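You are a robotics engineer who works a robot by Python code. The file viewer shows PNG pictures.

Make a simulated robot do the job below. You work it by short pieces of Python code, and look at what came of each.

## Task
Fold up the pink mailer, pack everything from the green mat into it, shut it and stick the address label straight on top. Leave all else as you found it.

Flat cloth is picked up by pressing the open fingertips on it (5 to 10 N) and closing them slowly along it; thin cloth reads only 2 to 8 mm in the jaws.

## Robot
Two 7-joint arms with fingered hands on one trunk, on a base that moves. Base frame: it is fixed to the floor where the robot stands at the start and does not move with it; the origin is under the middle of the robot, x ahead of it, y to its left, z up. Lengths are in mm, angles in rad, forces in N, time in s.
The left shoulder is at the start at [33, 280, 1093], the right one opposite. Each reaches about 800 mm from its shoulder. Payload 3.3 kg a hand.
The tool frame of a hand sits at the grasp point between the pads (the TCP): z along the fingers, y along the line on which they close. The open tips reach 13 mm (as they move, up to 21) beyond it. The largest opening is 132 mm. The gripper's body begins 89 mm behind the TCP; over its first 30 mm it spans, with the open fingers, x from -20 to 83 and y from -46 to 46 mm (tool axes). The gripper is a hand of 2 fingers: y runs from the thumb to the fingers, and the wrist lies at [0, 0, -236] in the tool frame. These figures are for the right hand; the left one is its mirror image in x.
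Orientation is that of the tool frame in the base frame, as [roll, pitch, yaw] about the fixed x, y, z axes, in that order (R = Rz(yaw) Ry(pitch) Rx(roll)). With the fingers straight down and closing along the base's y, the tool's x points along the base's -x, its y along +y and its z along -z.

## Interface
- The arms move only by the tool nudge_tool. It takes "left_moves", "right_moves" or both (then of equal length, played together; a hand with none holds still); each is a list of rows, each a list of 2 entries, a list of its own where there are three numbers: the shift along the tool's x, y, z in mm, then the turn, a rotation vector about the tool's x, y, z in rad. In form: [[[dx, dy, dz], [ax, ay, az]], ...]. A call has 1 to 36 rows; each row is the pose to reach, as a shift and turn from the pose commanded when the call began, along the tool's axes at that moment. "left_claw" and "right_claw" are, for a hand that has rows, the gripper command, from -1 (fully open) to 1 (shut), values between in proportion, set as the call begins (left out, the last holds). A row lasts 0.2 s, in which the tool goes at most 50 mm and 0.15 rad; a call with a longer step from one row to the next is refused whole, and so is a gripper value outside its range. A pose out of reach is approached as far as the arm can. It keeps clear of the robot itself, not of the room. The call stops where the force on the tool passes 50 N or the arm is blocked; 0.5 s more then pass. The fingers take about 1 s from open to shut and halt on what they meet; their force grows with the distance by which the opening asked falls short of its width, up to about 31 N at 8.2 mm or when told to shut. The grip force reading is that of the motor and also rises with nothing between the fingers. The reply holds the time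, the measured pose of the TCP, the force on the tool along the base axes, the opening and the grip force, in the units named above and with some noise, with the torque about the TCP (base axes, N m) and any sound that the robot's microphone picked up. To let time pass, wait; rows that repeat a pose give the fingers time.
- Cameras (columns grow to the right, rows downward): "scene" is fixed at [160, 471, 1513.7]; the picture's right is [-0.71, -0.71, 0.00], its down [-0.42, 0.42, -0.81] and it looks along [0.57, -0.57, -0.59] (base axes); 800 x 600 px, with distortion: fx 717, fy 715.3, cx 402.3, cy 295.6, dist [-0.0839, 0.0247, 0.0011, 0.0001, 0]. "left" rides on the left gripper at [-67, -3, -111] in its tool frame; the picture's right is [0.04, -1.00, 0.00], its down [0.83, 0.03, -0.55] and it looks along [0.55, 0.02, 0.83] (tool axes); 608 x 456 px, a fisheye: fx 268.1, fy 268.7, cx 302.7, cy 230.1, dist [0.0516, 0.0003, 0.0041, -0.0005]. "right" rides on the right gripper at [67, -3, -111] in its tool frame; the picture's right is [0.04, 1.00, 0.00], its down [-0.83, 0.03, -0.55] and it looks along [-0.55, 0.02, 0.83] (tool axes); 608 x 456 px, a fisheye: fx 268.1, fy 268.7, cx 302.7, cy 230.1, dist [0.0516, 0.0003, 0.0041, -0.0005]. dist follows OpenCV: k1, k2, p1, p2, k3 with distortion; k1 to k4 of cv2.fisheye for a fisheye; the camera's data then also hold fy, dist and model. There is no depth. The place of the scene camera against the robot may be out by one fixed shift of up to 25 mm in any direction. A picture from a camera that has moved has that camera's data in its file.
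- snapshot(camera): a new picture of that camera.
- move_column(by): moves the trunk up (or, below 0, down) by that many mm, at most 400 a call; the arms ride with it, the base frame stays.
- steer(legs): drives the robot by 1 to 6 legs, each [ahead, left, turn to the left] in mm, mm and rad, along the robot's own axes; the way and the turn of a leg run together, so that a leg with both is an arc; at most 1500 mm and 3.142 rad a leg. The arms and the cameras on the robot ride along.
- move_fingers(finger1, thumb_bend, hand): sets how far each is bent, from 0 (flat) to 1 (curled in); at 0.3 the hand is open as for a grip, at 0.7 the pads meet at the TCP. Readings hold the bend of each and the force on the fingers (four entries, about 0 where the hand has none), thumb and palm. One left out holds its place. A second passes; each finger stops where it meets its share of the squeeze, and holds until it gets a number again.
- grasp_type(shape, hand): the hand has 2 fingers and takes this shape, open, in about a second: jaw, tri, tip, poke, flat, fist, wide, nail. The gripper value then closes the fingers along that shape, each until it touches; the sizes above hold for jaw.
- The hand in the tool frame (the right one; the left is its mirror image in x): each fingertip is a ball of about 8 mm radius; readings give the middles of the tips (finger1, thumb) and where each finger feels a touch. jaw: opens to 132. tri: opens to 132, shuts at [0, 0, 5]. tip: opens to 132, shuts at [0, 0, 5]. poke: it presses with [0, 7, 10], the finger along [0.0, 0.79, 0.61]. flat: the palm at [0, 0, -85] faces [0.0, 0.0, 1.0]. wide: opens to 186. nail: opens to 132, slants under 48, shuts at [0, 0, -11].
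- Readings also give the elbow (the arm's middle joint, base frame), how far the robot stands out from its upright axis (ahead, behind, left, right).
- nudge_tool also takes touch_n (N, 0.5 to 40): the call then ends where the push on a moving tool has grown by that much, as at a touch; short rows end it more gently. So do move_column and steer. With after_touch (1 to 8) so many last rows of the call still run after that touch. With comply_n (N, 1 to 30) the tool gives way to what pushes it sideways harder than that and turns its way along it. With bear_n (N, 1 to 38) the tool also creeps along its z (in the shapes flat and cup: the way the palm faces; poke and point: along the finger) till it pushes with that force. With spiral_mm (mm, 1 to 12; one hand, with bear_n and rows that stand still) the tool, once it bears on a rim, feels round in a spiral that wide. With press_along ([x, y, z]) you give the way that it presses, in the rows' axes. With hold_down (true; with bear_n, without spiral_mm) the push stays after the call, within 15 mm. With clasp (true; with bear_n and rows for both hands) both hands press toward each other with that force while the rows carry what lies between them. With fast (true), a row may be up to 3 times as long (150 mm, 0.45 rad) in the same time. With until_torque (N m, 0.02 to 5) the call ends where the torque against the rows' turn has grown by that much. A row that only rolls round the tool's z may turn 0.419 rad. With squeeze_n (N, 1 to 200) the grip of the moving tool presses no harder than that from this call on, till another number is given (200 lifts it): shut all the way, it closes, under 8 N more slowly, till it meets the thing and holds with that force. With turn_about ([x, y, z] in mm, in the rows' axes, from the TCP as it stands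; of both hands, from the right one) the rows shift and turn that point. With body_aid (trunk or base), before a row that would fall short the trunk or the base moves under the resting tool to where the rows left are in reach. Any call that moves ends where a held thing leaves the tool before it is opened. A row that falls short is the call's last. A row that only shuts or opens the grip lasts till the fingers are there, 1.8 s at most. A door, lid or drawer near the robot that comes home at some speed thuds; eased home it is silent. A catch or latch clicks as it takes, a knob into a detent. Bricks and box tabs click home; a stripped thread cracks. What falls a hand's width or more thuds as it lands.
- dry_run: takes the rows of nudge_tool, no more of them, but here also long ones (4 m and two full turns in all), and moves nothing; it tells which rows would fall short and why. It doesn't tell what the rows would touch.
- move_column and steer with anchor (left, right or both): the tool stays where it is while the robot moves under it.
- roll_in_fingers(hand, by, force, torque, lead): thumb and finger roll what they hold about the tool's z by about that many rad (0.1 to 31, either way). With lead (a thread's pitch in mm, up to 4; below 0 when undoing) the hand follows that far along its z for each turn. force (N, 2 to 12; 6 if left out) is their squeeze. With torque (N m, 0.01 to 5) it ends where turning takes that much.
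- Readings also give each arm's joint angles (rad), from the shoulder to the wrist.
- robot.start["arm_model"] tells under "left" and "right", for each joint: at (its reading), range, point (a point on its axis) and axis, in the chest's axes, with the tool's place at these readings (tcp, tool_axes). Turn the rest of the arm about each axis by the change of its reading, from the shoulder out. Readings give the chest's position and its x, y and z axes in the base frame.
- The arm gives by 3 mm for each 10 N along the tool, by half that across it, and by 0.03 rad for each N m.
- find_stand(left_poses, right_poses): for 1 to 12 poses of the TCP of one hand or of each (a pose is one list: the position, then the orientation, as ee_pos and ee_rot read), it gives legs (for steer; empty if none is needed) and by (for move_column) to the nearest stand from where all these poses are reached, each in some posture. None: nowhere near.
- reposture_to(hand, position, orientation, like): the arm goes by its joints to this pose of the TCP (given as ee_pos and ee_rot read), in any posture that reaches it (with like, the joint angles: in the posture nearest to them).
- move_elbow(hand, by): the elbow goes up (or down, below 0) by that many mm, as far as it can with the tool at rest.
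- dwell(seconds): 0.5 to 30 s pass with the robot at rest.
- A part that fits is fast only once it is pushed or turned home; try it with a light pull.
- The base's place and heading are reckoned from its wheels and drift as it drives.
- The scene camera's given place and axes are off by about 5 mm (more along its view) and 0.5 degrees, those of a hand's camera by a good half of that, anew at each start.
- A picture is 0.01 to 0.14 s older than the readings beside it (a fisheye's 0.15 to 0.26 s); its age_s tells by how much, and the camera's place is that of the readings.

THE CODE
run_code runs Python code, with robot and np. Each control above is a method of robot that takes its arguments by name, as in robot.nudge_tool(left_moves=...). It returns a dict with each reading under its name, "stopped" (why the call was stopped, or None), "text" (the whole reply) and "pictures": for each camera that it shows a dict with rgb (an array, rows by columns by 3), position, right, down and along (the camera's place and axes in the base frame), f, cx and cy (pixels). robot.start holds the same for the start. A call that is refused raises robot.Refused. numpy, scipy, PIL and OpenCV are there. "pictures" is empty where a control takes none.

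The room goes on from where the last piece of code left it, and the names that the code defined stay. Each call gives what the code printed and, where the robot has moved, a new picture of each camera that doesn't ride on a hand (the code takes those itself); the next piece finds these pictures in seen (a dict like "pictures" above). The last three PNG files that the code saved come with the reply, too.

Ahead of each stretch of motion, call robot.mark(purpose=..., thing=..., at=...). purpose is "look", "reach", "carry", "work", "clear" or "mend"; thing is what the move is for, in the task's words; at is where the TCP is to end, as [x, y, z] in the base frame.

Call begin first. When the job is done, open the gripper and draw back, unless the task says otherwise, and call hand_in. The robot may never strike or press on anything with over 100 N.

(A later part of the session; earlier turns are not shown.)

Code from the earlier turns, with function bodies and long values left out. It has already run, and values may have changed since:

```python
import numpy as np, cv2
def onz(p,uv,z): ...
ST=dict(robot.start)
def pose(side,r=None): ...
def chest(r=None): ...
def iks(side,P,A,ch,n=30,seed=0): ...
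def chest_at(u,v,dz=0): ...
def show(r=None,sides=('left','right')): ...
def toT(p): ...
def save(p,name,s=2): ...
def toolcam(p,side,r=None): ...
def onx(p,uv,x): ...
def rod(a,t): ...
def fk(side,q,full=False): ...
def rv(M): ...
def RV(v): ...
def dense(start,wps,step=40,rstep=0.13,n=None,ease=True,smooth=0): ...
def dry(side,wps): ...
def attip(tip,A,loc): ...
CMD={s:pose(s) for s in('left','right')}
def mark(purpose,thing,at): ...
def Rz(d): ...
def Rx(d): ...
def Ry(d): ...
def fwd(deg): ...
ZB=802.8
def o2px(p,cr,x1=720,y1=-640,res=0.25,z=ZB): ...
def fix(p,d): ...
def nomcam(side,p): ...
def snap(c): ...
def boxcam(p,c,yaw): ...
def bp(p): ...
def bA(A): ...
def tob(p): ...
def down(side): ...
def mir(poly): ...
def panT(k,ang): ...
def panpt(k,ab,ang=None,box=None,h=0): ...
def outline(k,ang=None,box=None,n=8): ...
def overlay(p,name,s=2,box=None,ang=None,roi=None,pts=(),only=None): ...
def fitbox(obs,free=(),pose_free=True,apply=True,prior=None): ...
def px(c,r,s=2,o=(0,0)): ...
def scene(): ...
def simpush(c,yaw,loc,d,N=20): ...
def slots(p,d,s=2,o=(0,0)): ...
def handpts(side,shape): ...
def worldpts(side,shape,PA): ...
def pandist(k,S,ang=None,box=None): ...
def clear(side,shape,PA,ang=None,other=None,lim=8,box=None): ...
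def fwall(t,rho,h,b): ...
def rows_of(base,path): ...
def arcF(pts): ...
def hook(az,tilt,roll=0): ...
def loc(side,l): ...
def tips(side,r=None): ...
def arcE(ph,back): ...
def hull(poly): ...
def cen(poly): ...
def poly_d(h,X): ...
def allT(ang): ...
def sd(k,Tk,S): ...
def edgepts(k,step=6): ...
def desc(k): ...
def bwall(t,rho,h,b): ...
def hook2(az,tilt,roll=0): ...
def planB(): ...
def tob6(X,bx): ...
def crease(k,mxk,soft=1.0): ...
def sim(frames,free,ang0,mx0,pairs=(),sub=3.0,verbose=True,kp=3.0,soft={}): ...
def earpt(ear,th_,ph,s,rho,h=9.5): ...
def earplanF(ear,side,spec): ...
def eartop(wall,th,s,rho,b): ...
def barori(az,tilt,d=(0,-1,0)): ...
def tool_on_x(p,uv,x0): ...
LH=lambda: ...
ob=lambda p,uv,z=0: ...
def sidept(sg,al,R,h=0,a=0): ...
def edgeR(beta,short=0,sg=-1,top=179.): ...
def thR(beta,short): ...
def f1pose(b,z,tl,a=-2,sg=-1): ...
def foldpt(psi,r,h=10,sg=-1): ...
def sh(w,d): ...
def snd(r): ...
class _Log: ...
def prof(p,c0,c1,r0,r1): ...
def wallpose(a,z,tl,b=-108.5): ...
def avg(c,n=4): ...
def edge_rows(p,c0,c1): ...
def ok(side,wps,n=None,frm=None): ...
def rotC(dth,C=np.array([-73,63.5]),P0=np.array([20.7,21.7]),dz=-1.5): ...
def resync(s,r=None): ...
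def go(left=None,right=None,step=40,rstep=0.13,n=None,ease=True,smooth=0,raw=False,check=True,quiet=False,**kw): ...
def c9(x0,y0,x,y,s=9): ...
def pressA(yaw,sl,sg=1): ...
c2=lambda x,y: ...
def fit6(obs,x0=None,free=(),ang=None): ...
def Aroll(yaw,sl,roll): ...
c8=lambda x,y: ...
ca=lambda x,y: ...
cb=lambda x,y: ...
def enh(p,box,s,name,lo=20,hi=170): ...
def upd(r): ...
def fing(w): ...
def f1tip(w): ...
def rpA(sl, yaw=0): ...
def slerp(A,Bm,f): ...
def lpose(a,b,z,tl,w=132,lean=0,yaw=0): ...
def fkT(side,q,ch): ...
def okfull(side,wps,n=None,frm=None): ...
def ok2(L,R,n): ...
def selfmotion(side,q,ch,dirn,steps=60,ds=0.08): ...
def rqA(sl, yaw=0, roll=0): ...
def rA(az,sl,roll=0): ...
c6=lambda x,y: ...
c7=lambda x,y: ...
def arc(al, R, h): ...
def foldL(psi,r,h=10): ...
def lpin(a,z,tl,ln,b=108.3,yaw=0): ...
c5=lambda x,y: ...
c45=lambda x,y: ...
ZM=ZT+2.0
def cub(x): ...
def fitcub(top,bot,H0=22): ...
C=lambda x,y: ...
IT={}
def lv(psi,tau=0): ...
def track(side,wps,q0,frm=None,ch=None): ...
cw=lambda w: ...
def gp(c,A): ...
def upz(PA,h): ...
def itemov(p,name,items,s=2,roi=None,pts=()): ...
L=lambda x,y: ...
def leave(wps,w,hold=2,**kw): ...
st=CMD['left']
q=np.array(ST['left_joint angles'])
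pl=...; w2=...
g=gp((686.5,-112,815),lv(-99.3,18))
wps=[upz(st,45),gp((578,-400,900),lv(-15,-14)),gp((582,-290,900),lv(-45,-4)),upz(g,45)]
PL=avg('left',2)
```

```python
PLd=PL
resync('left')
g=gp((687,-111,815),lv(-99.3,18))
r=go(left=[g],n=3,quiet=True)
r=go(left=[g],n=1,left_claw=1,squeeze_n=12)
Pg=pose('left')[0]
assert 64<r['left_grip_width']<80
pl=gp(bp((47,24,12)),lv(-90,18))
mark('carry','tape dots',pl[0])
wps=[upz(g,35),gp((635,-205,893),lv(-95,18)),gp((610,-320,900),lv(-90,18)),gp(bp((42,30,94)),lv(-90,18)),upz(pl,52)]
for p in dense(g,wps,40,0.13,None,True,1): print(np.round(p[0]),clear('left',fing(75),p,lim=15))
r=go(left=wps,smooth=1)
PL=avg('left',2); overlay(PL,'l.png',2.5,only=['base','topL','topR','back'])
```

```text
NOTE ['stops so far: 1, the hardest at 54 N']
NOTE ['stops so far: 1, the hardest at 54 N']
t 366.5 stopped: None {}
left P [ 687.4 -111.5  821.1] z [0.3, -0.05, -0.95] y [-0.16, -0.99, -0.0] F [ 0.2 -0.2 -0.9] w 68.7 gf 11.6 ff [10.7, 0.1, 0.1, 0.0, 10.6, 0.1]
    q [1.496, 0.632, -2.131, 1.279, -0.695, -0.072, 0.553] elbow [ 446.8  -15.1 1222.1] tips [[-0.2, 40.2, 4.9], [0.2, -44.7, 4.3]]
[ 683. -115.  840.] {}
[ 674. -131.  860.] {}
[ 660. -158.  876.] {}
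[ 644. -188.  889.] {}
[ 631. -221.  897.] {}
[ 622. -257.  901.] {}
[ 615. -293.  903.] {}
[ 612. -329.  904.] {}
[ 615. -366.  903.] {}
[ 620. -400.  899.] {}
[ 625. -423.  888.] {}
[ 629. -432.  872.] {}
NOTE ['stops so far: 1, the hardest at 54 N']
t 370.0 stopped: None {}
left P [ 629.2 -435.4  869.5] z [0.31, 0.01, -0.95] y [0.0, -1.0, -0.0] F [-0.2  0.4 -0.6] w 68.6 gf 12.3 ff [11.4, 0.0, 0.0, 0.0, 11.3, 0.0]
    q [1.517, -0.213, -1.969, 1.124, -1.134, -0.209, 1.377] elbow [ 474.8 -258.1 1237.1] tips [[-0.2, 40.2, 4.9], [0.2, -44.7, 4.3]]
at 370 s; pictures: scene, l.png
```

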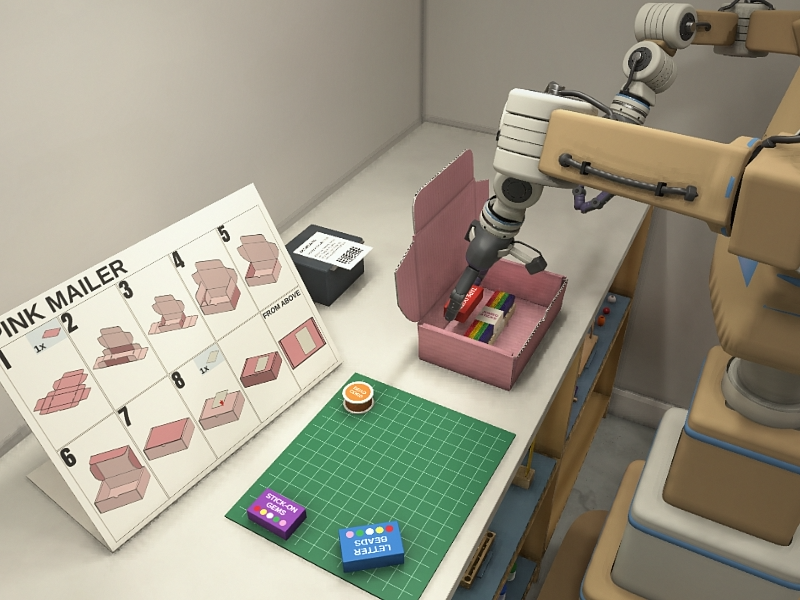

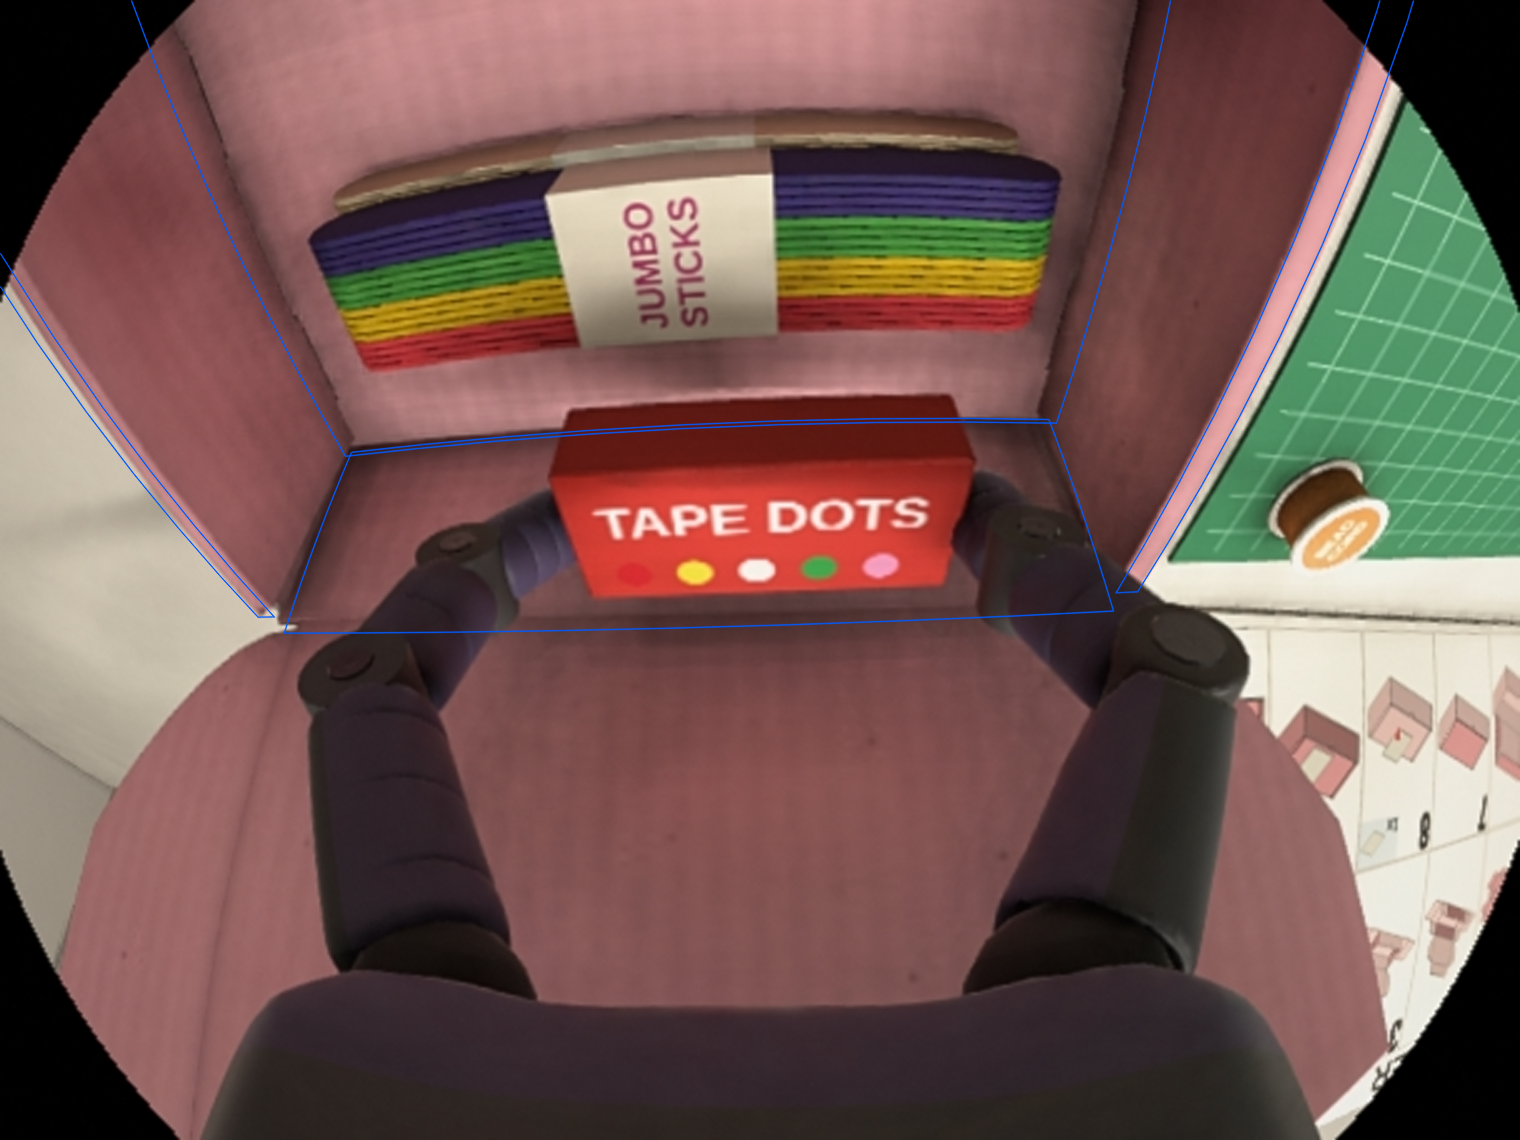

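```python
Pn=pose('left')[0]; dz=Pn[2]-Pg[2]
print('bundle far edge',np.ravel(onz(PL,L(580,347),ZB+36)),np.ravel(onz(PL,L(777,334),ZB+36)),'near',np.ravel(onz(PL,L(546,194),ZB+36)),np.ravel(onz(PL,L(772,174),ZB+36)))
print('floor back',np.ravel(onz(PL,L(352,447),ZB)),np.ravel(onz(PL,L(1040,413),ZB)))
for h in(18,20): print('dots top',np.round([np.ravel(onz(PL,L(*p),ZM+h+dz)) for p in[(551,476),(973,460),(944,583),(592,597)]],1).tolist())
print('dots bot',np.round([np.ravel(onz(PL,L(*p),ZM+dz)) for p in[(570,409),(951,394)]],1).tolist())
```

```text
bundle far edge [ 605.4 -468.5  838.8] [ 605.1 -429.3  838.8] near [ 573.2 -468.3  838.8] [ 572.9 -429.6  838.8]
floor back [ 653.7 -563.5  802.8] [ 653.5 -351.2  802.8]
dots top [[612.0, -469.7, 869.3], [611.6, -396.6, 869.3], [646.4, -395.6, 869.3], [647.4, -470.4, 869.3]]
dots top [[610.2, -468.8, 871.3], [609.8, -397.5, 871.3], [643.7, -396.5, 871.3], [644.7, -469.5, 871.3]]
dots bot [[611.3, -469.5, 851.3], [611.0, -396.7, 851.3]]
at 370 s; pictures: none, as the robot has not moved
```

```python
resync('left')
pl=(np.array([630.5,-434.5,820.3]),lv(-90,18))
r=go(left=[upz(pl,7)],n=3,quiet=True)
r=go(left=[upz(pl,-5)],n=2,touch_n=2.5)
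PL=avg('left',2); save(PL,'l.png',2)
IT['gems']=np.array([676.5,0.5,-2.5,59,39.5,18])
print(np.round([np.ravel(onz(PLd,L(*p),ZM+18)) for p in[(1165,206),(1309,215),(1237,417),(1115,423)]],1))
```

```text
NOTE ['stops so far: 1, the hardest at 54 N']
NOTE ['stops so far: 1, the hardest at 54 N', "stopped in row 2 (left hand): the force on the tool changed by as much as was asked; the commanded pose now lies on the row's line, as far along as the tool got"]
t 372.3 stopped: stopped in row 2 (left hand): the force on the tool changed by as much as was asked; the commanded pose now lies on the row's line, as far along as the tool got {}
left P [ 631.  -432.1  819.4] z [0.31, 0.0, -0.95] y [-0.0, -1.0, -0.0] F [0.2 0.7 0.3] w 68.4 gf 11.8 ff [12.2, 0.0, 0.0, 0.1, 12.2, 0.0]
    q [1.395, -0.251, -2.042, 0.967, -1.031, -0.227, 1.285] elbow [ 463.2 -266.6 1202.7] tips [[-0.2, 40.2, 4.9], [0.2, -44.7, 4.3]]
[[644.9 -18.8 820.9]
 [646.7  19.4 820.9]
 [705.5  16.7 820.9]
 [703.5 -21.4 820.9]]
at 372 s; pictures: scene, l.png
```

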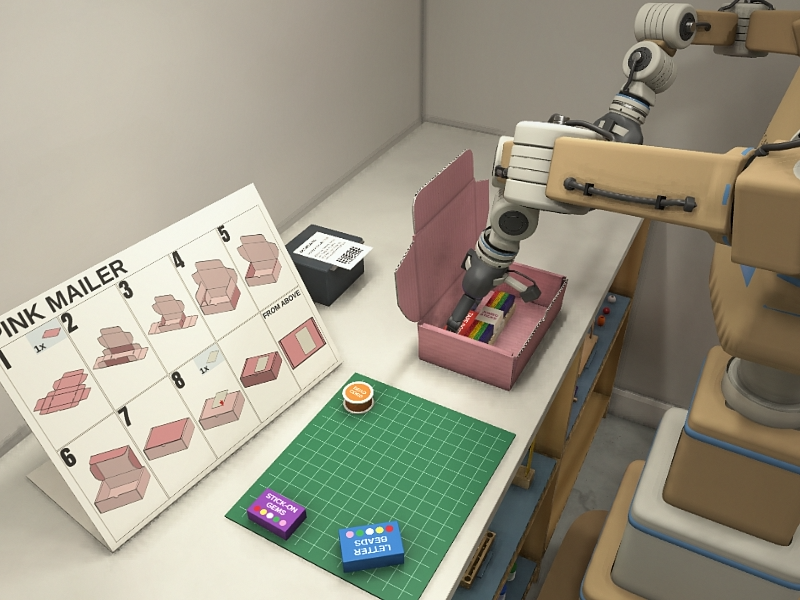

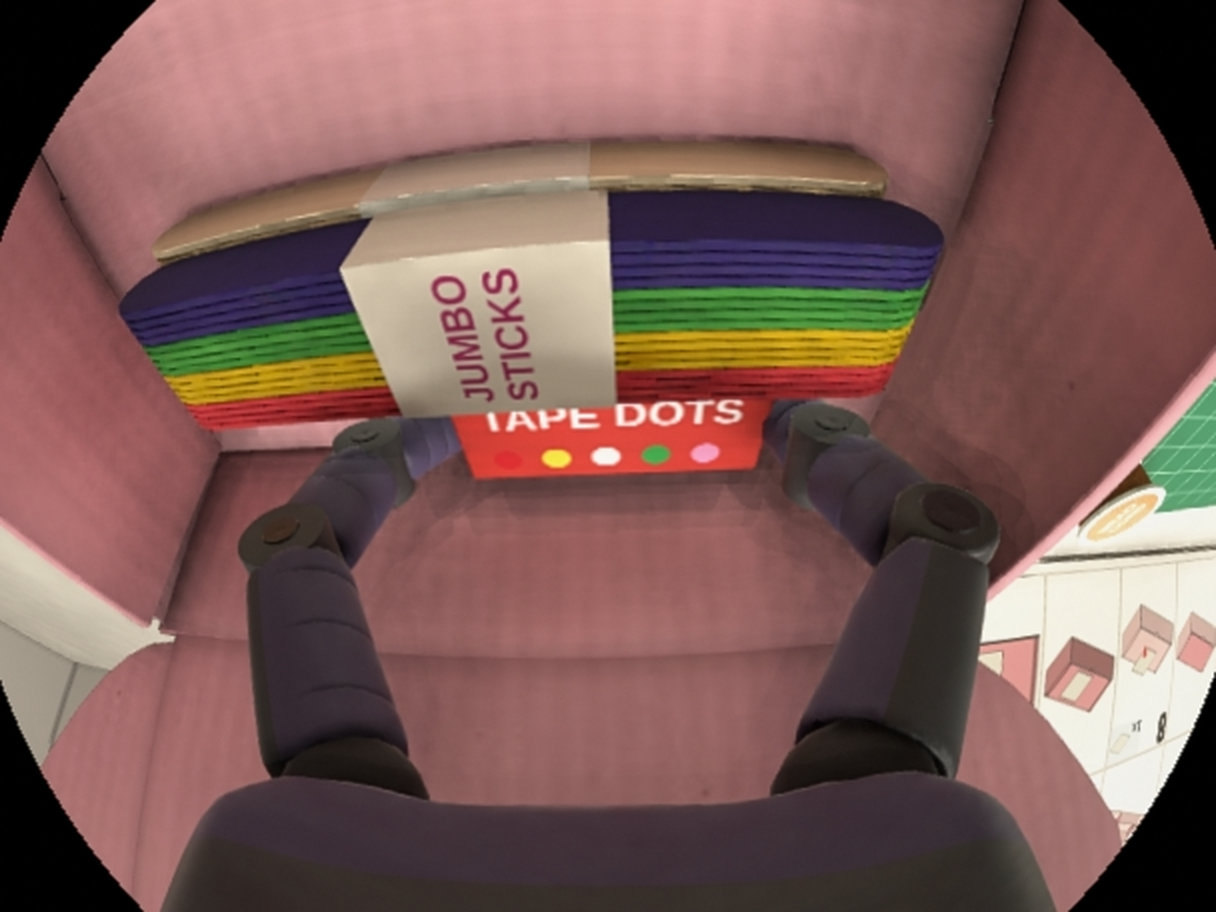

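```python
st=CMD['left']; q=np.array(ST['left_joint angles'])
for psi in(-182.6,-2.6):
  tau=15
  g=gp((675,-1,815),lv(psi,tau)); f=lambda s:lv(-90+(psi+90)*s,tau)
  wps=[(st[0]+[-6,0,62],st[1]),gp((605,-385,900),f(0.05)),gp((610,-270,900),f(0.35)),upz(g,45)]
  pl=gp(bp((47,24,30)),lv(-90,tau))
  w2=[g,upz(g,35),gp((620,-215,895),f(0.35)),gp((605,-330,900),f(0.05)),upz(pl,60),pl]
  print(psi,okfull('left',wps),okfull('left',wps+[g]),okfull('left',[w2[-3],w2[-2],pl]))
  track('left',wps+w2,q)
```

```text
-182.6 left hand would fall short: row 16 (row 16: joint 3 at its end (1 is at the shoulder); short by 16.0 mm and 0.052 rad; another posture of the arm reaches the last pose; with body_aid the robot looks for a place from which the rows are in reach) left hand would fall short: row 15, 16, 17 (row 15: joint 3 at its end (1 is at the shoulder); short by 5.0 mm and 0.017 rad; the last pose is in reach with the trunk moved by -50.0 mm; with body_aid the robot looks for a place from which the rows are in reach every row is in reach
[ 625. -432.  881.] err 0.0 q [ 1.5 -0.2 -1.9  1.2 -1.2 -0.2  1.4] marg 0.21 elb [ 477. -253. 1241.]
[ 604. -385.  905.] err 0.0 q [ 1.6  0.  -1.9  1.5 -1.2 -0.2  1.4] marg 0.25 elb [ 490. -192. 1263.]
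[ 609. -269.  905.] err 0.0 q [ 1.7  0.5 -2.   1.8 -1.  -0.2  0.7] marg 0.48 elb [ 469.  -57. 1277.]
[675.   0. 865.] err 25.9 q [ 1.3  0.4 -2.5  0.1 -0.8  1.2 -1.2] marg 0.02 elb [ 460.  -79. 1170.]
[675.   0. 820.] err 33.9 q [ 1.2  0.4 -2.5  0.1 -0.5  1.2 -1.1] marg 0.02 elb [ 449.  -77. 1146.]
[675.   0. 855.] err 27.6 q [ 1.3  0.4 -2.5  0.1 -0.7  1.2 -1.2] marg 0.02 elb [ 458.  -79. 1165.]
[ 619. -214.  900.] err 131.7 q [ 1.4  0.  -1.4  0.1 -1.4 -0.1 -0.6] marg 0.02 elb [ 488. -185. 1231.]
[ 604. -330.  905.] err 124.7 q [ 1.4 -0.4 -1.6  0.1 -1.4 -0.2  0.4] marg 0.02 elb [ 454. -305. 1230.]
[ 629. -432.  898.] err 0.0 q [ 1.4 -0.2 -1.6  1.  -1.4 -0.4  1.1] marg 0.09 elb [ 475. -249. 1217.]
[ 629. -432.  838.] err 0.0 q [ 1.3 -0.2 -1.7  0.9 -1.2 -0.4  1. ] marg 0.19 elb [ 464. -259. 1184.]
-2.6 every row is in reach every row is in reach every row is in reach
[ 625. -432.  881.] err 0.0 q [ 1.5 -0.2 -1.9  1.2 -1.2 -0.2  1.4] marg 0.21 elb [ 477. -253. 1241.]
[ 604. -385.  905.] err 0.0 q [ 1.6 -0.  -1.9  1.4 -1.3 -0.2  1.5] marg 0.19 elb [ 488. -204. 1258.]
[ 609. -271.  905.] err 0.0 q [ 1.6  0.2 -1.8  1.6 -1.4 -0.2  1.9] marg 0.09 elb [ 488. -128. 1257.]
[675.  -2. 865.] err 0.0 q [ 1.4  0.3 -2.   0.5 -1.3  0.1  1.7] marg 0.21 elb [ 477.  -99. 1213.]
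[675.  -2. 820.] err 0.0 q [ 1.3  0.2 -2.5  0.3 -1.   0.5  1.9] marg 0.12 elb [ 472. -129. 1172.]
[675.  -2. 855.] err 0.0 q [ 1.4  0.2 -2.   0.2 -1.2  0.2  1.6] marg 0.15 elb [ 479. -130. 1192.]
[ 619. -216.  900.] err 121.3 q [ 1.4 -0.2 -1.6  0.1 -1.4 -0.2  0.8] marg 0.02 elb [ 475. -253. 1224.]
[ 604. -330.  905.] err 119.4 q [ 1.4 -0.4 -1.4  0.1 -1.4 -0.3  0.5] marg 0.02 elb [ 454. -305. 1231.]
[ 629. -432.  898.] err 0.0 q [ 1.4 -0.2 -1.7  1.  -1.3 -0.3  1.2] marg 0.13 elb [ 476. -250. 1225.]
[ 629. -432.  838.] err 0.0 q [ 1.3 -0.2 -1.8  0.9 -1.2 -0.3  1.1] marg 0.18 elb [ 465. -261. 1190.]
at 372 s; pictures: scene
```

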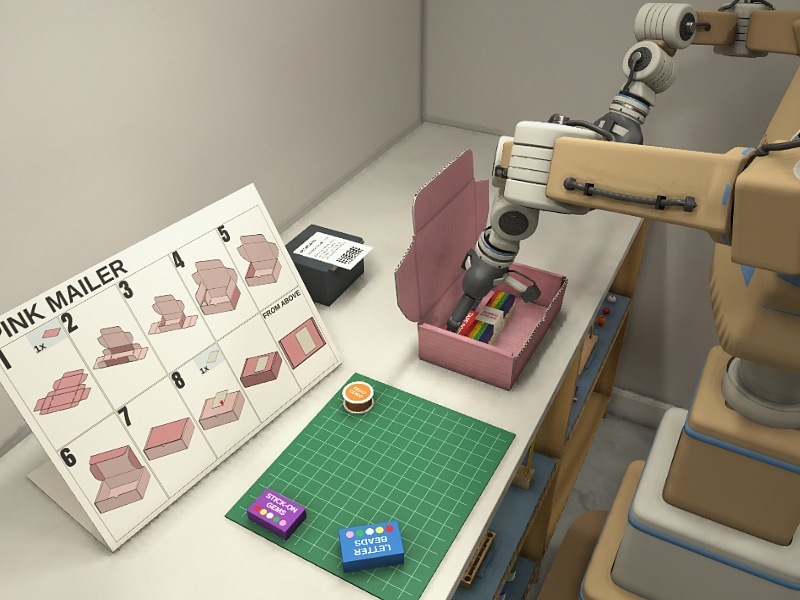

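```python
psi=-2.6
for tau in(20,24,28):
  g=gp((675,-1,815),lv(psi,tau)); f=lambda s:lv(-90+(psi+90)*s,tau)
  wps=[(st[0]+[-6,0,62],st[1]),gp((603,-385,900),lv(-88,19)),gp((612,-270,900),f(0.2)),gp((650,-110,880),f(0.7)),upz(g,45)]
  pl=gp(bp((47,24,30)),lv(-90,tau))
  w2=[g,upz(g,35),gp((650,-110,880),f(0.7)),gp((615,-260,897),f(0.2)),gp((612,-360,900),f(0.0)),upz(pl,50),pl]
  print(tau,okfull('left',wps+[g]),okfull('left',wps+w2,n=36),clear('left',fing(75),pl,lim=15))
  track('left',wps+w2[:2],q)
```

```text
20 every row is in reach every row is in reach {}
[ 625. -432.  881.] err 0.0 q [ 1.5 -0.2 -1.9  1.2 -1.2 -0.2  1.4] marg 0.21 elb [ 477. -253. 1241.]
[ 601. -385.  905.] err 0.0 q [ 1.6 -0.  -1.9  1.5 -1.3 -0.3  1.6] marg 0.2 elb [ 489. -200. 1259.]
[ 610. -271.  905.] err 0.0 q [ 1.6  0.3 -1.9  1.7 -1.3 -0.4  1.8] marg 0.15 elb [ 486. -116. 1261.]
[ 649. -111.  885.] err 0.0 q [ 1.6  0.5 -1.9  1.3 -1.3 -0.3  2. ] marg 0.13 elb [ 472.  -68. 1246.]
[675.  -3. 865.] err 0.0 q [ 1.4  0.3 -2.   0.5 -1.3  0.   1.8] marg 0.19 elb [ 479. -105. 1212.]
[675.  -3. 820.] err 0.0 q [ 1.3  0.2 -2.5  0.3 -1.1  0.4  2. ] marg 0.1 elb [ 472. -142. 1168.]
[675.  -3. 855.] err 0.0 q [ 1.4  0.3 -1.9  0.3 -1.3 -0.   1.7] marg 0.19 elb [ 478. -119. 1198.]
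24 every row is in reach every row is in reach {}
[ 625. -432.  881.] err 0.0 q [ 1.5 -0.2 -1.9  1.2 -1.2 -0.2  1.4] marg 0.21 elb [ 477. -253. 1241.]
[ 601. -385.  905.] err 0.0 q [ 1.6 -0.  -1.9  1.5 -1.3 -0.3  1.6] marg 0.2 elb [ 489. -200. 1259.]
[ 610. -271.  905.] err 0.0 q [ 1.6  0.3 -1.9  1.8 -1.3 -0.5  1.8] marg 0.13 elb [ 487. -123. 1260.]
[ 649. -112.  885.] err 0.0 q [ 1.5  0.4 -1.9  1.3 -1.4 -0.3  2. ] marg 0.1 elb [ 476.  -78. 1245.]
[675.  -3. 865.] err 0.0 q [ 1.4  0.3 -2.1  0.5 -1.3 -0.   1.9] marg 0.18 elb [ 480. -116. 1208.]
[675.  -3. 820.] err 0.1 q [ 1.3  0.1 -2.5  0.3 -1.1  0.4  2. ] marg 0.02 elb [ 471. -153. 1163.]
[675.  -3. 855.] err 0.0 q [ 1.4  0.2 -2.1  0.4 -1.3 -0.   1.8] marg 0.2 elb [ 479. -126. 1198.]
28 every row is in reach every row is in reach {}
[ 625. -432.  881.] err 0.0 q [ 1.5 -0.2 -1.9  1.2 -1.2 -0.2  1.4] marg 0.21 elb [ 477. -253. 1241.]
[ 601. -385.  905.] err 0.0 q [ 1.6 -0.  -1.9  1.5 -1.3 -0.3  1.6] marg 0.2 elb [ 489. -200. 1259.]
[ 610. -271.  904.] err 0.0 q [ 1.6  0.2 -2.   1.8 -1.4 -0.5  1.9] marg 0.1 elb [ 488. -132. 1257.]
[ 649. -112.  884.] err 0.0 q [ 1.5  0.4 -2.   1.4 -1.4 -0.4  2.1] marg 0.07 elb [ 479.  -90. 1242.]
[675.  -3. 864.] err 0.0 q [ 1.4  0.2 -2.1  0.5 -1.3 -0.1  1.9] marg 0.17 elb [ 481. -130. 1202.]
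[675.  -3. 819.] err 3.4 q [ 1.3  0.1 -2.5  0.3 -1.1  0.3  2.1] marg 0.02 elb [ 471. -161. 1159.]
[675.  -3. 854.] err 0.0 q [ 1.4  0.2 -2.2  0.4 -1.2  0.1  1.9] marg 0.22 elb [ 480. -139. 1195.]
at 372 s; pictures: scene
```

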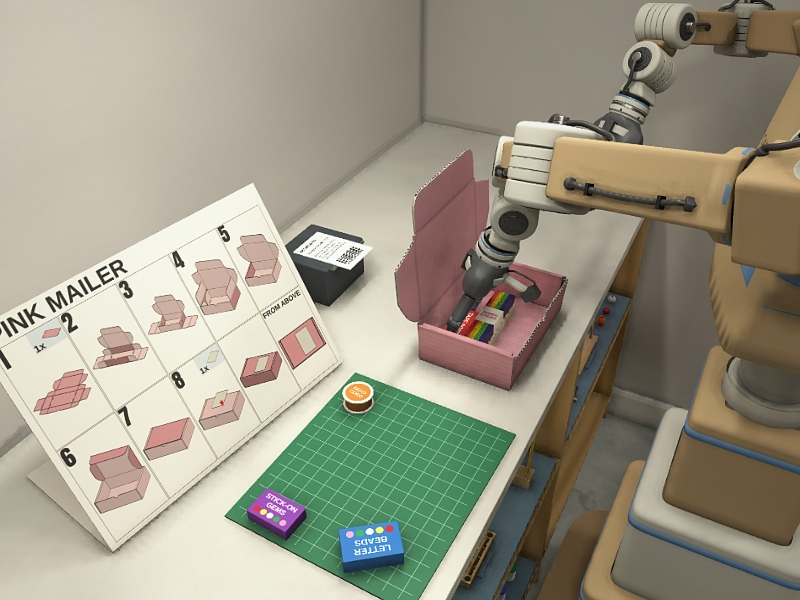

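```python
def lv2(psi,tau,lam):
    p=np.radians(psi); xh=np.array([-np.sin(p),np.cos(p),0]); A=lv(psi,tau)
    for sg in(1,-1):
        A2=RV(xh*np.radians(lam)*sg)@A
        if A2[:,2]@A[:,1]*lam>=0: return A2
tau=18
g=gp((675,-1,815.3),lv2(psi,tau,3)); f=lambda s:lv2(-90+(psi+90)*s,tau,3)
wps=[(st[0]+[-6,0,62],st[1]),gp((603,-385,900),lv(-88,18)),gp((612,-270,900),f(0.2)),gp((650,-110,880),f(0.7)),upz(g,42)]
print(g[1][:,2],okfull('left',wps+[g]))
for p in [st]+dense(st,wps,40,0.13,None,True,1): 
    c=clear('left',fing(86),p,lim=10)
    if c: print(np.round(p[0]),c)
mark('reach','stick-on gems',g[0])
r=leave(wps,84)
PL=avg('left',2); IT['gems'][:2]=(675,-1)
itemov(PL,'l.png',[IT[k] for k in('gems','beads','spool')],2.5)
```

```text
[ 0.1  0.3 -0.9] every row is in reach
[ 631. -432.  819.] {'th-base': 4.7, 'th-table': 6.6, 'f1-base': 4.3, 'f1-table': 6.2}
NOTE ['stops so far: 1, the hardest at 54 N']
t 377.8 stopped: None {}
left P [675.5  -2.4 863.9] z [0.06, 0.3, -0.95] y [1.0, -0.05, 0.05] F [-0.2 -0.7  0.2] w 84.3 gf 0.0 ff [0.0, 0.0, 0.0, 0.0, 0.0, 0.0]
    q [1.489, 0.471, -1.988, 0.805, -1.23, -0.054, 1.936] elbow [ 465.4  -58.3 1228.1] tips [[0.3, 49.7, 5.2], [0.2, -51.0, 4.9]]
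at 378 s; pictures: scene, l.png
```

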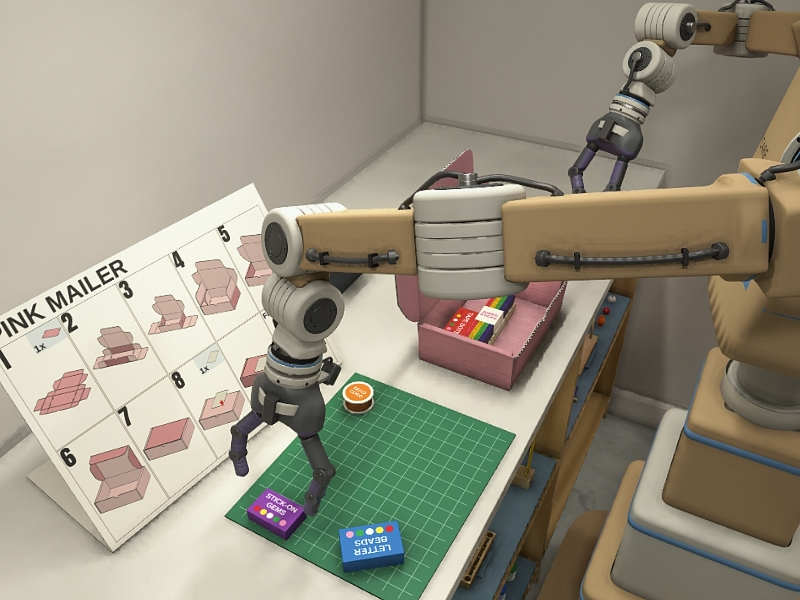

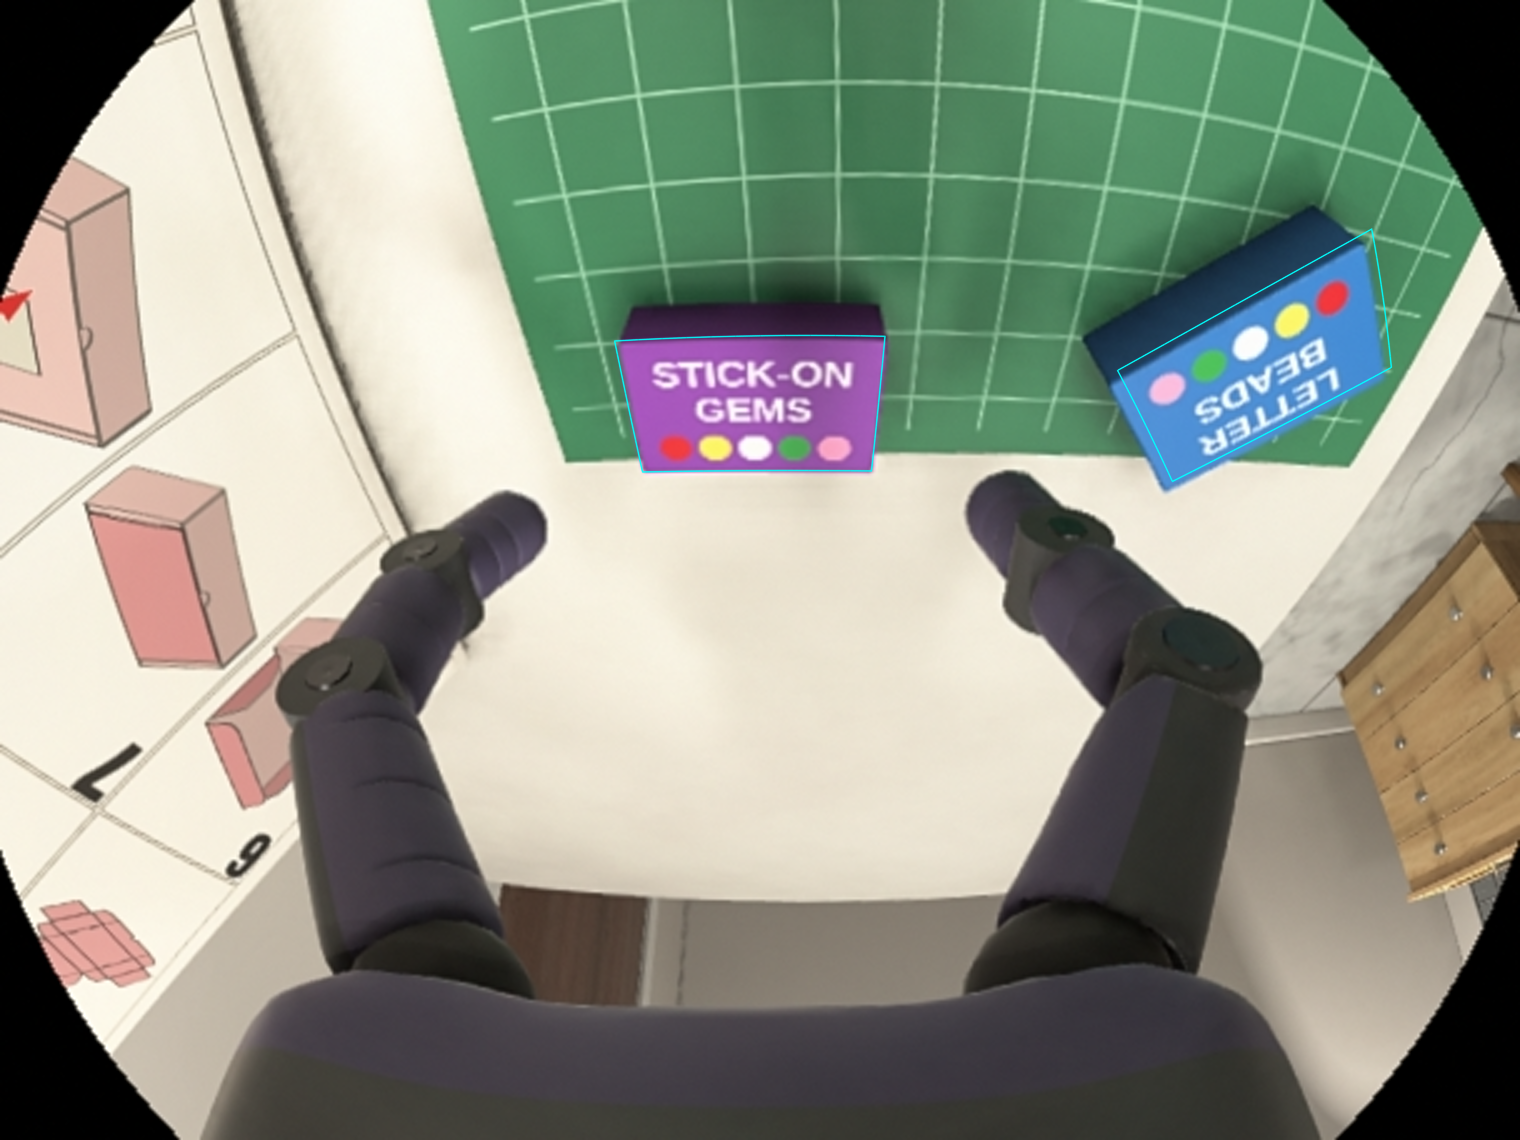

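```python
PLg=PL
print(np.round([np.ravel(onz(PL,L(*p),ZM+21)) for p in[(1111,384),(1364,245),(1386,374),(1165,491)]],1))
resync('left')
g=gp((675,-0.7,814.3),lv2(psi,tau,3))
r=go(left=[g],n=3,quiet=True)
r=go(left=[g],n=1,left_claw=1,squeeze_n=12)
Pg=pose('left')[0]
assert 50<r['left_grip_width']<64
pl=gp(bp((47,25,12+18)),f(0))
mark('carry','stick-on gems',pl[0])
wps=[upz(g,35),gp((648,-105,880),f(0.68)),gp((615,-260,897),f(0.15)),gp((612,-350,900),f(0.0)),gp(bp((42,32,92)),f(0)),upz(pl,36)]
for p in dense(g,wps,40,0.13,None,True,1): 
    c=clear('left',fing(62),p,lim=12)
    if c: print(np.round(p[0]),c)
r=go(left=wps,smooth=1)
PL=avg('left',2); save(PL,'l.png',2.5)
```

```text
[[591.1  -9.4 823.9]
 [537.  -51.6 823.9]
 [509.9 -18.7 823.9]
 [564.   25.1 823.9]]
NOTE ['stops so far: 1, the hardest at 54 N']
NOTE ['stops so far: 1, the hardest at 54 N']
t 381.5 stopped: None {}
left P [673.   -2.5 818.9] z [0.06, 0.31, -0.95] y [1.0, -0.05, 0.04] F [-2.4  0.3  4. ] w 53.5 gf 12.3 ff [10.4, 0.1, 0.0, 0.0, 14.1, 0.0]
    q [1.37, 0.374, -2.025, 0.599, -1.141, -0.01, 1.878] elbow [ 469.6  -86.3 1193.9] tips [[0.3, 23.9, 5.6], [0.1, -47.5, 4.5]]
NOTE ['stops so far: 1, the hardest at 54 N']
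t 385.4 stopped: None {}
left P [ 628.4 -431.9  870.9] z [0.3, -0.04, -0.95] y [0.0, -1.0, 0.05] F [-0.5 -0.9  0.3] w 52.9 gf 12.0 ff [11.7, 0.0, 0.0, 0.0, 11.8, 0.0]
    q [1.508, -0.141, -1.927, 1.194, -1.108, -0.237, 1.363] elbow [ 479.7 -237.  1235. ] tips [[0.3, 23.9, 5.6], [0.4, -46.2, 5.4]]
at 385 s; pictures: scene, l.png
```

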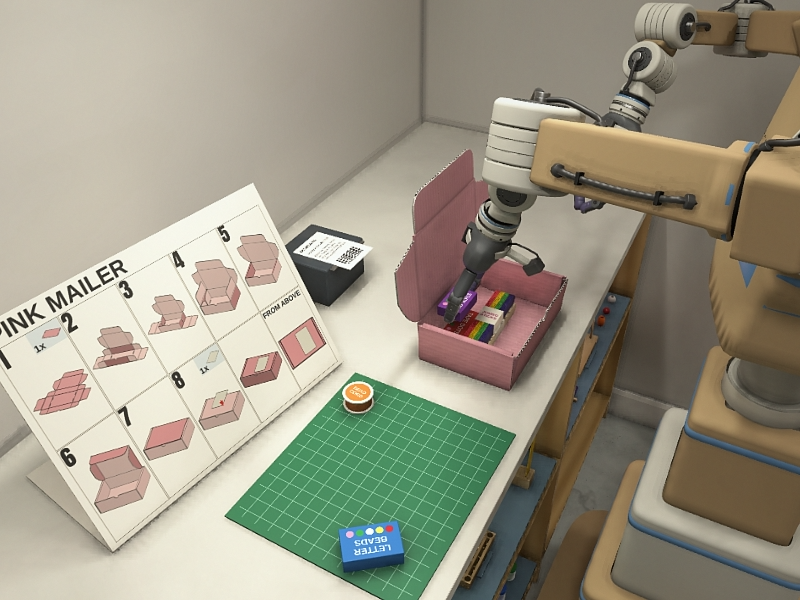

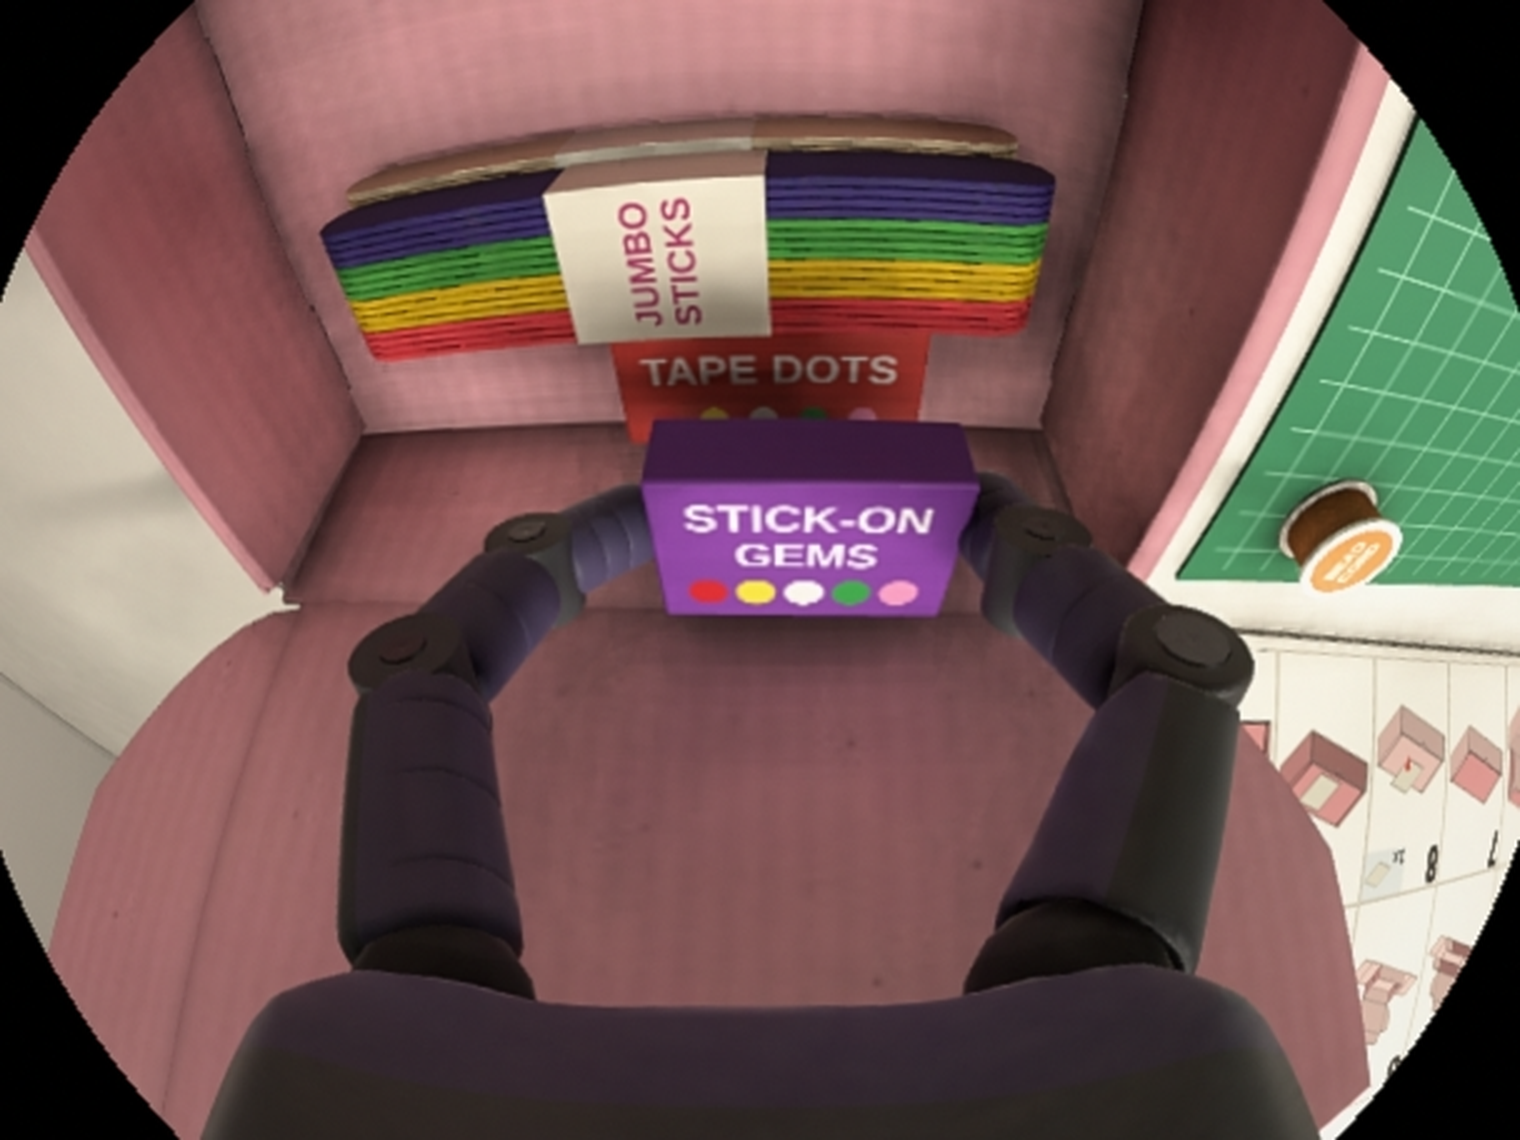

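```python
Pn=pose('left')[0]; dz=Pn[2]-Pg[2]
print('bundle far edge',np.ravel(onz(PL,L(579,343),ZB+36)),np.ravel(onz(PL,L(770,336),ZB+36)))
print('floor back',np.ravel(onz(PL,L(363,433),ZB)),np.ravel(onz(PL,L(1040,429),ZB)))
for h in(16,18): print('gems top',np.round([np.ravel(onz(PL,L(*p),ZM+h+dz)) for p in[(642,481),(978,483),(939,616),(669,613)]],1).tolist())
print('gems bot',np.round([np.ravel(onz(PL,L(*p),ZM+dz)) for p in[(653,422),(962,424)]],1).tolist())
print('dots',np.round([np.ravel(onz(PL,L(*p),ZB+18)) for p in[(611,345),(930,335),(630,441)]],1).tolist())
```

```text
bundle far edge [ 606.1 -470.4  838.8] [ 606.1 -430.9  838.8]
floor back [ 654.2 -567.   802.8] [ 657.  -352.3  802.8]
gems top [[615.8, -453.1, 870.9], [615.7, -393.2, 870.9], [656.6, -393.3, 870.9], [656.3, -453.9, 870.9]]
gems top [[613.9, -452.5, 872.9], [613.8, -394.0, 872.9], [653.7, -394.1, 872.9], [653.4, -453.2, 872.9]]
gems bot [[615.1, -453.4, 854.9], [615.2, -393.5, 854.9]]
dots [[618.1, -469.4, 820.8], [616.0, -394.6, 820.8], [648.2, -469.8, 820.8]]
at 385 s; pictures: none, as the robot has not moved
```

```python
resync('left')
pl=(np.array([624.8,-440.5,836.3]),f(0))
r=go(left=[(pl[0]+[0,1,24],pl[1]),upz(pl,7)],n=3,quiet=True)
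r=go(left=[upz(pl,-5)],n=2,touch_n=2.5)
PL=avg('left',2); save(PL,'l.png',2)
```

```text
NOTE ['stops so far: 1, the hardest at 54 N']
NOTE ['stops so far: 1, the hardest at 54 N', "stopped in row 2 (left hand): the force on the tool changed by as much as was asked; the commanded pose now lies on the row's line, as far along as the tool got"]
t 387.5 stopped: stopped in row 2 (left hand): the force on the tool changed by as much as was asked; the commanded pose now lies on the row's line, as far along as the tool got {}
left P [ 627.7 -440.4  838.6] z [0.31, -0.05, -0.95] y [-0.0, -1.0, 0.05] F [-0.2  0.2  2.2] w 53.8 gf 12.0 ff [12.4, 0.0, 0.0, 0.0, 12.2, 0.0]
    q [1.443, -0.194, -2.004, 1.108, -1.026, -0.251, 1.347] elbow [ 472.3 -254.6 1212.9] tips [[0.2, 24.9, 5.1], [0.0, -45.7, 4.1]]
at 388 s; pictures: scene, l.png
```

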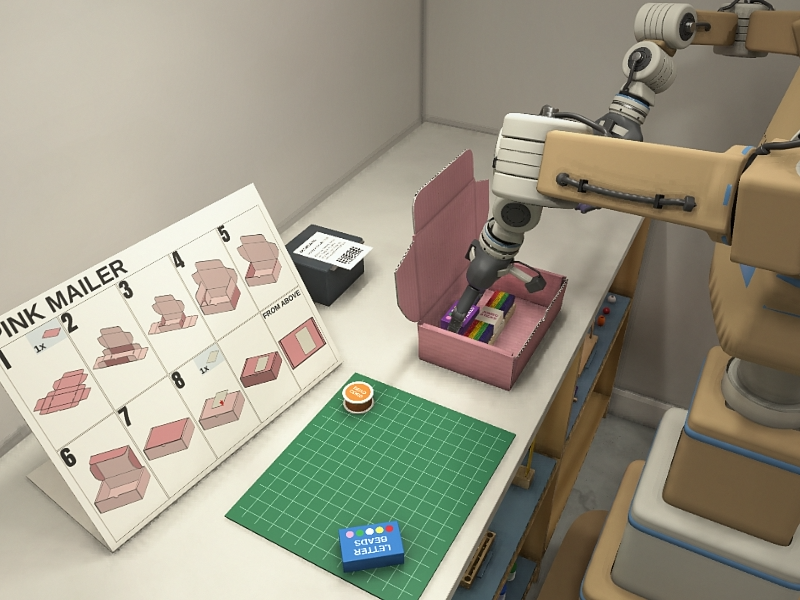

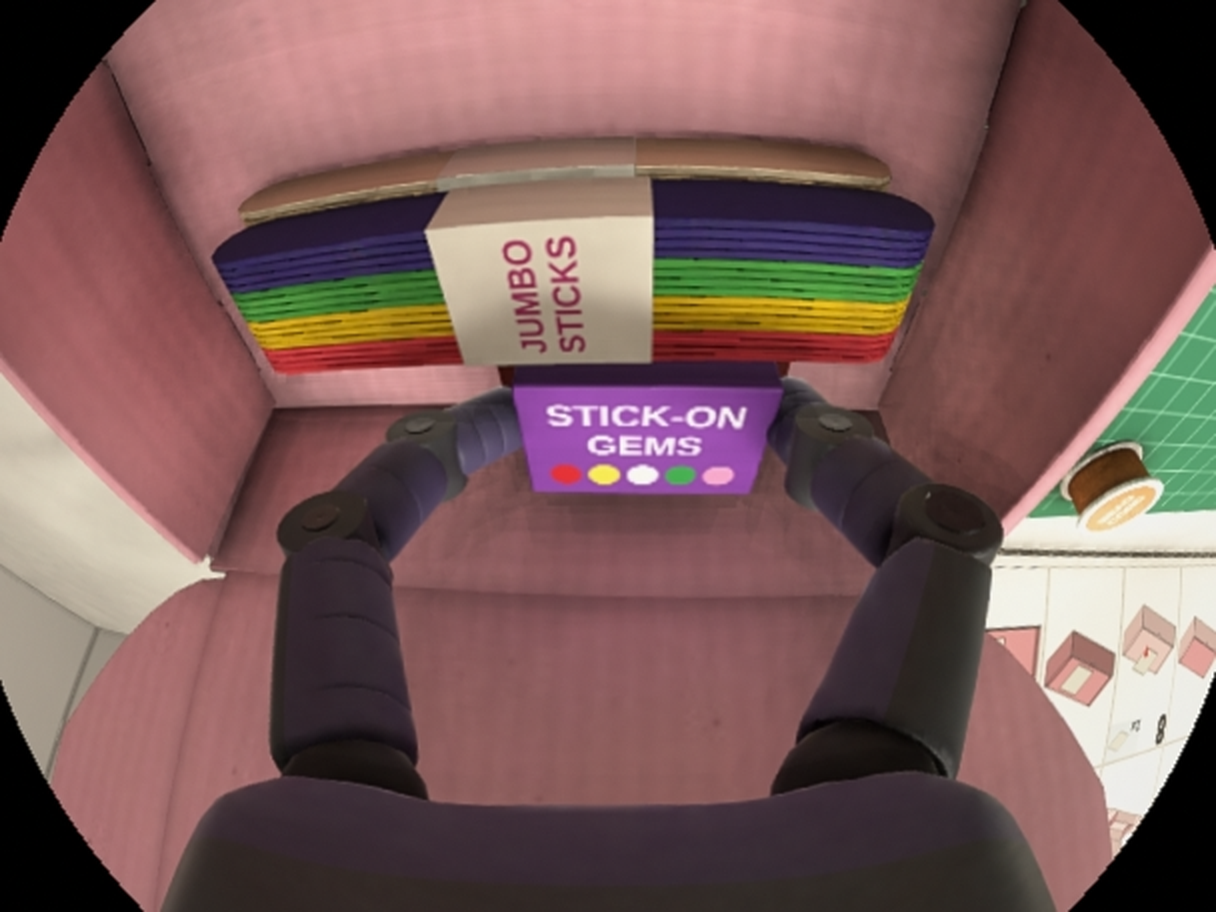

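```python
st=CMD['left']
psi=-141.7; tau=12
g=gp((550.5,-13.6,816),lv(psi,tau)); f=lambda s:lv(-90+(psi+90)*s,tau)
wps=[(st[0]+[-4,0,48],st[1]),gp((600,-385,900),lv(-92,16)),gp((580,-250,897),f(0.4)),upz(g,45)]
pl=gp(bp((-40,15,13)),f(0))
print(okfull('left',wps+[g]),okfull('left',wps+[g,upz(g,35),gp((548,-250,897),f(0.3)),upz(pl,80),pl],n=36),clear('left',fing(85),pl,lim=15))
mark('reach','letter beads',g[0])
r=leave(wps,92)
PL=avg('left',2); IT['beads'][:2]=(550.5,-13.6)
itemov(PL,'l.png',[IT[k] for k in('beads','spool')],2.5)
```

```text
every row is in reach every row is in reach {'th-base': 5.7, 'th-table': 7.6, 'f1-base': 5.6, 'f1-table': 7.5}
NOTE ['stops so far: 1, the hardest at 54 N']
t 392.6 stopped: None {}
left P [546.2 -17.5 864.1] z [0.13, -0.17, -0.98] y [-0.78, -0.62, 0.01] F [ 0.8  0.3 -0.2] w 94.7 gf 0.0 ff [0.1, 0.1, 0.1, 0.0, 0.0, 0.0]
    q [1.682, 1.168, -2.166, 1.684, -0.869, 0.066, -0.382] elbow [ 335.2   92.2 1264.5] tips [[0.3, 53.4, 7.0], [0.0, -54.9, 4.7]]
at 393 s; pictures: scene, l.png
```

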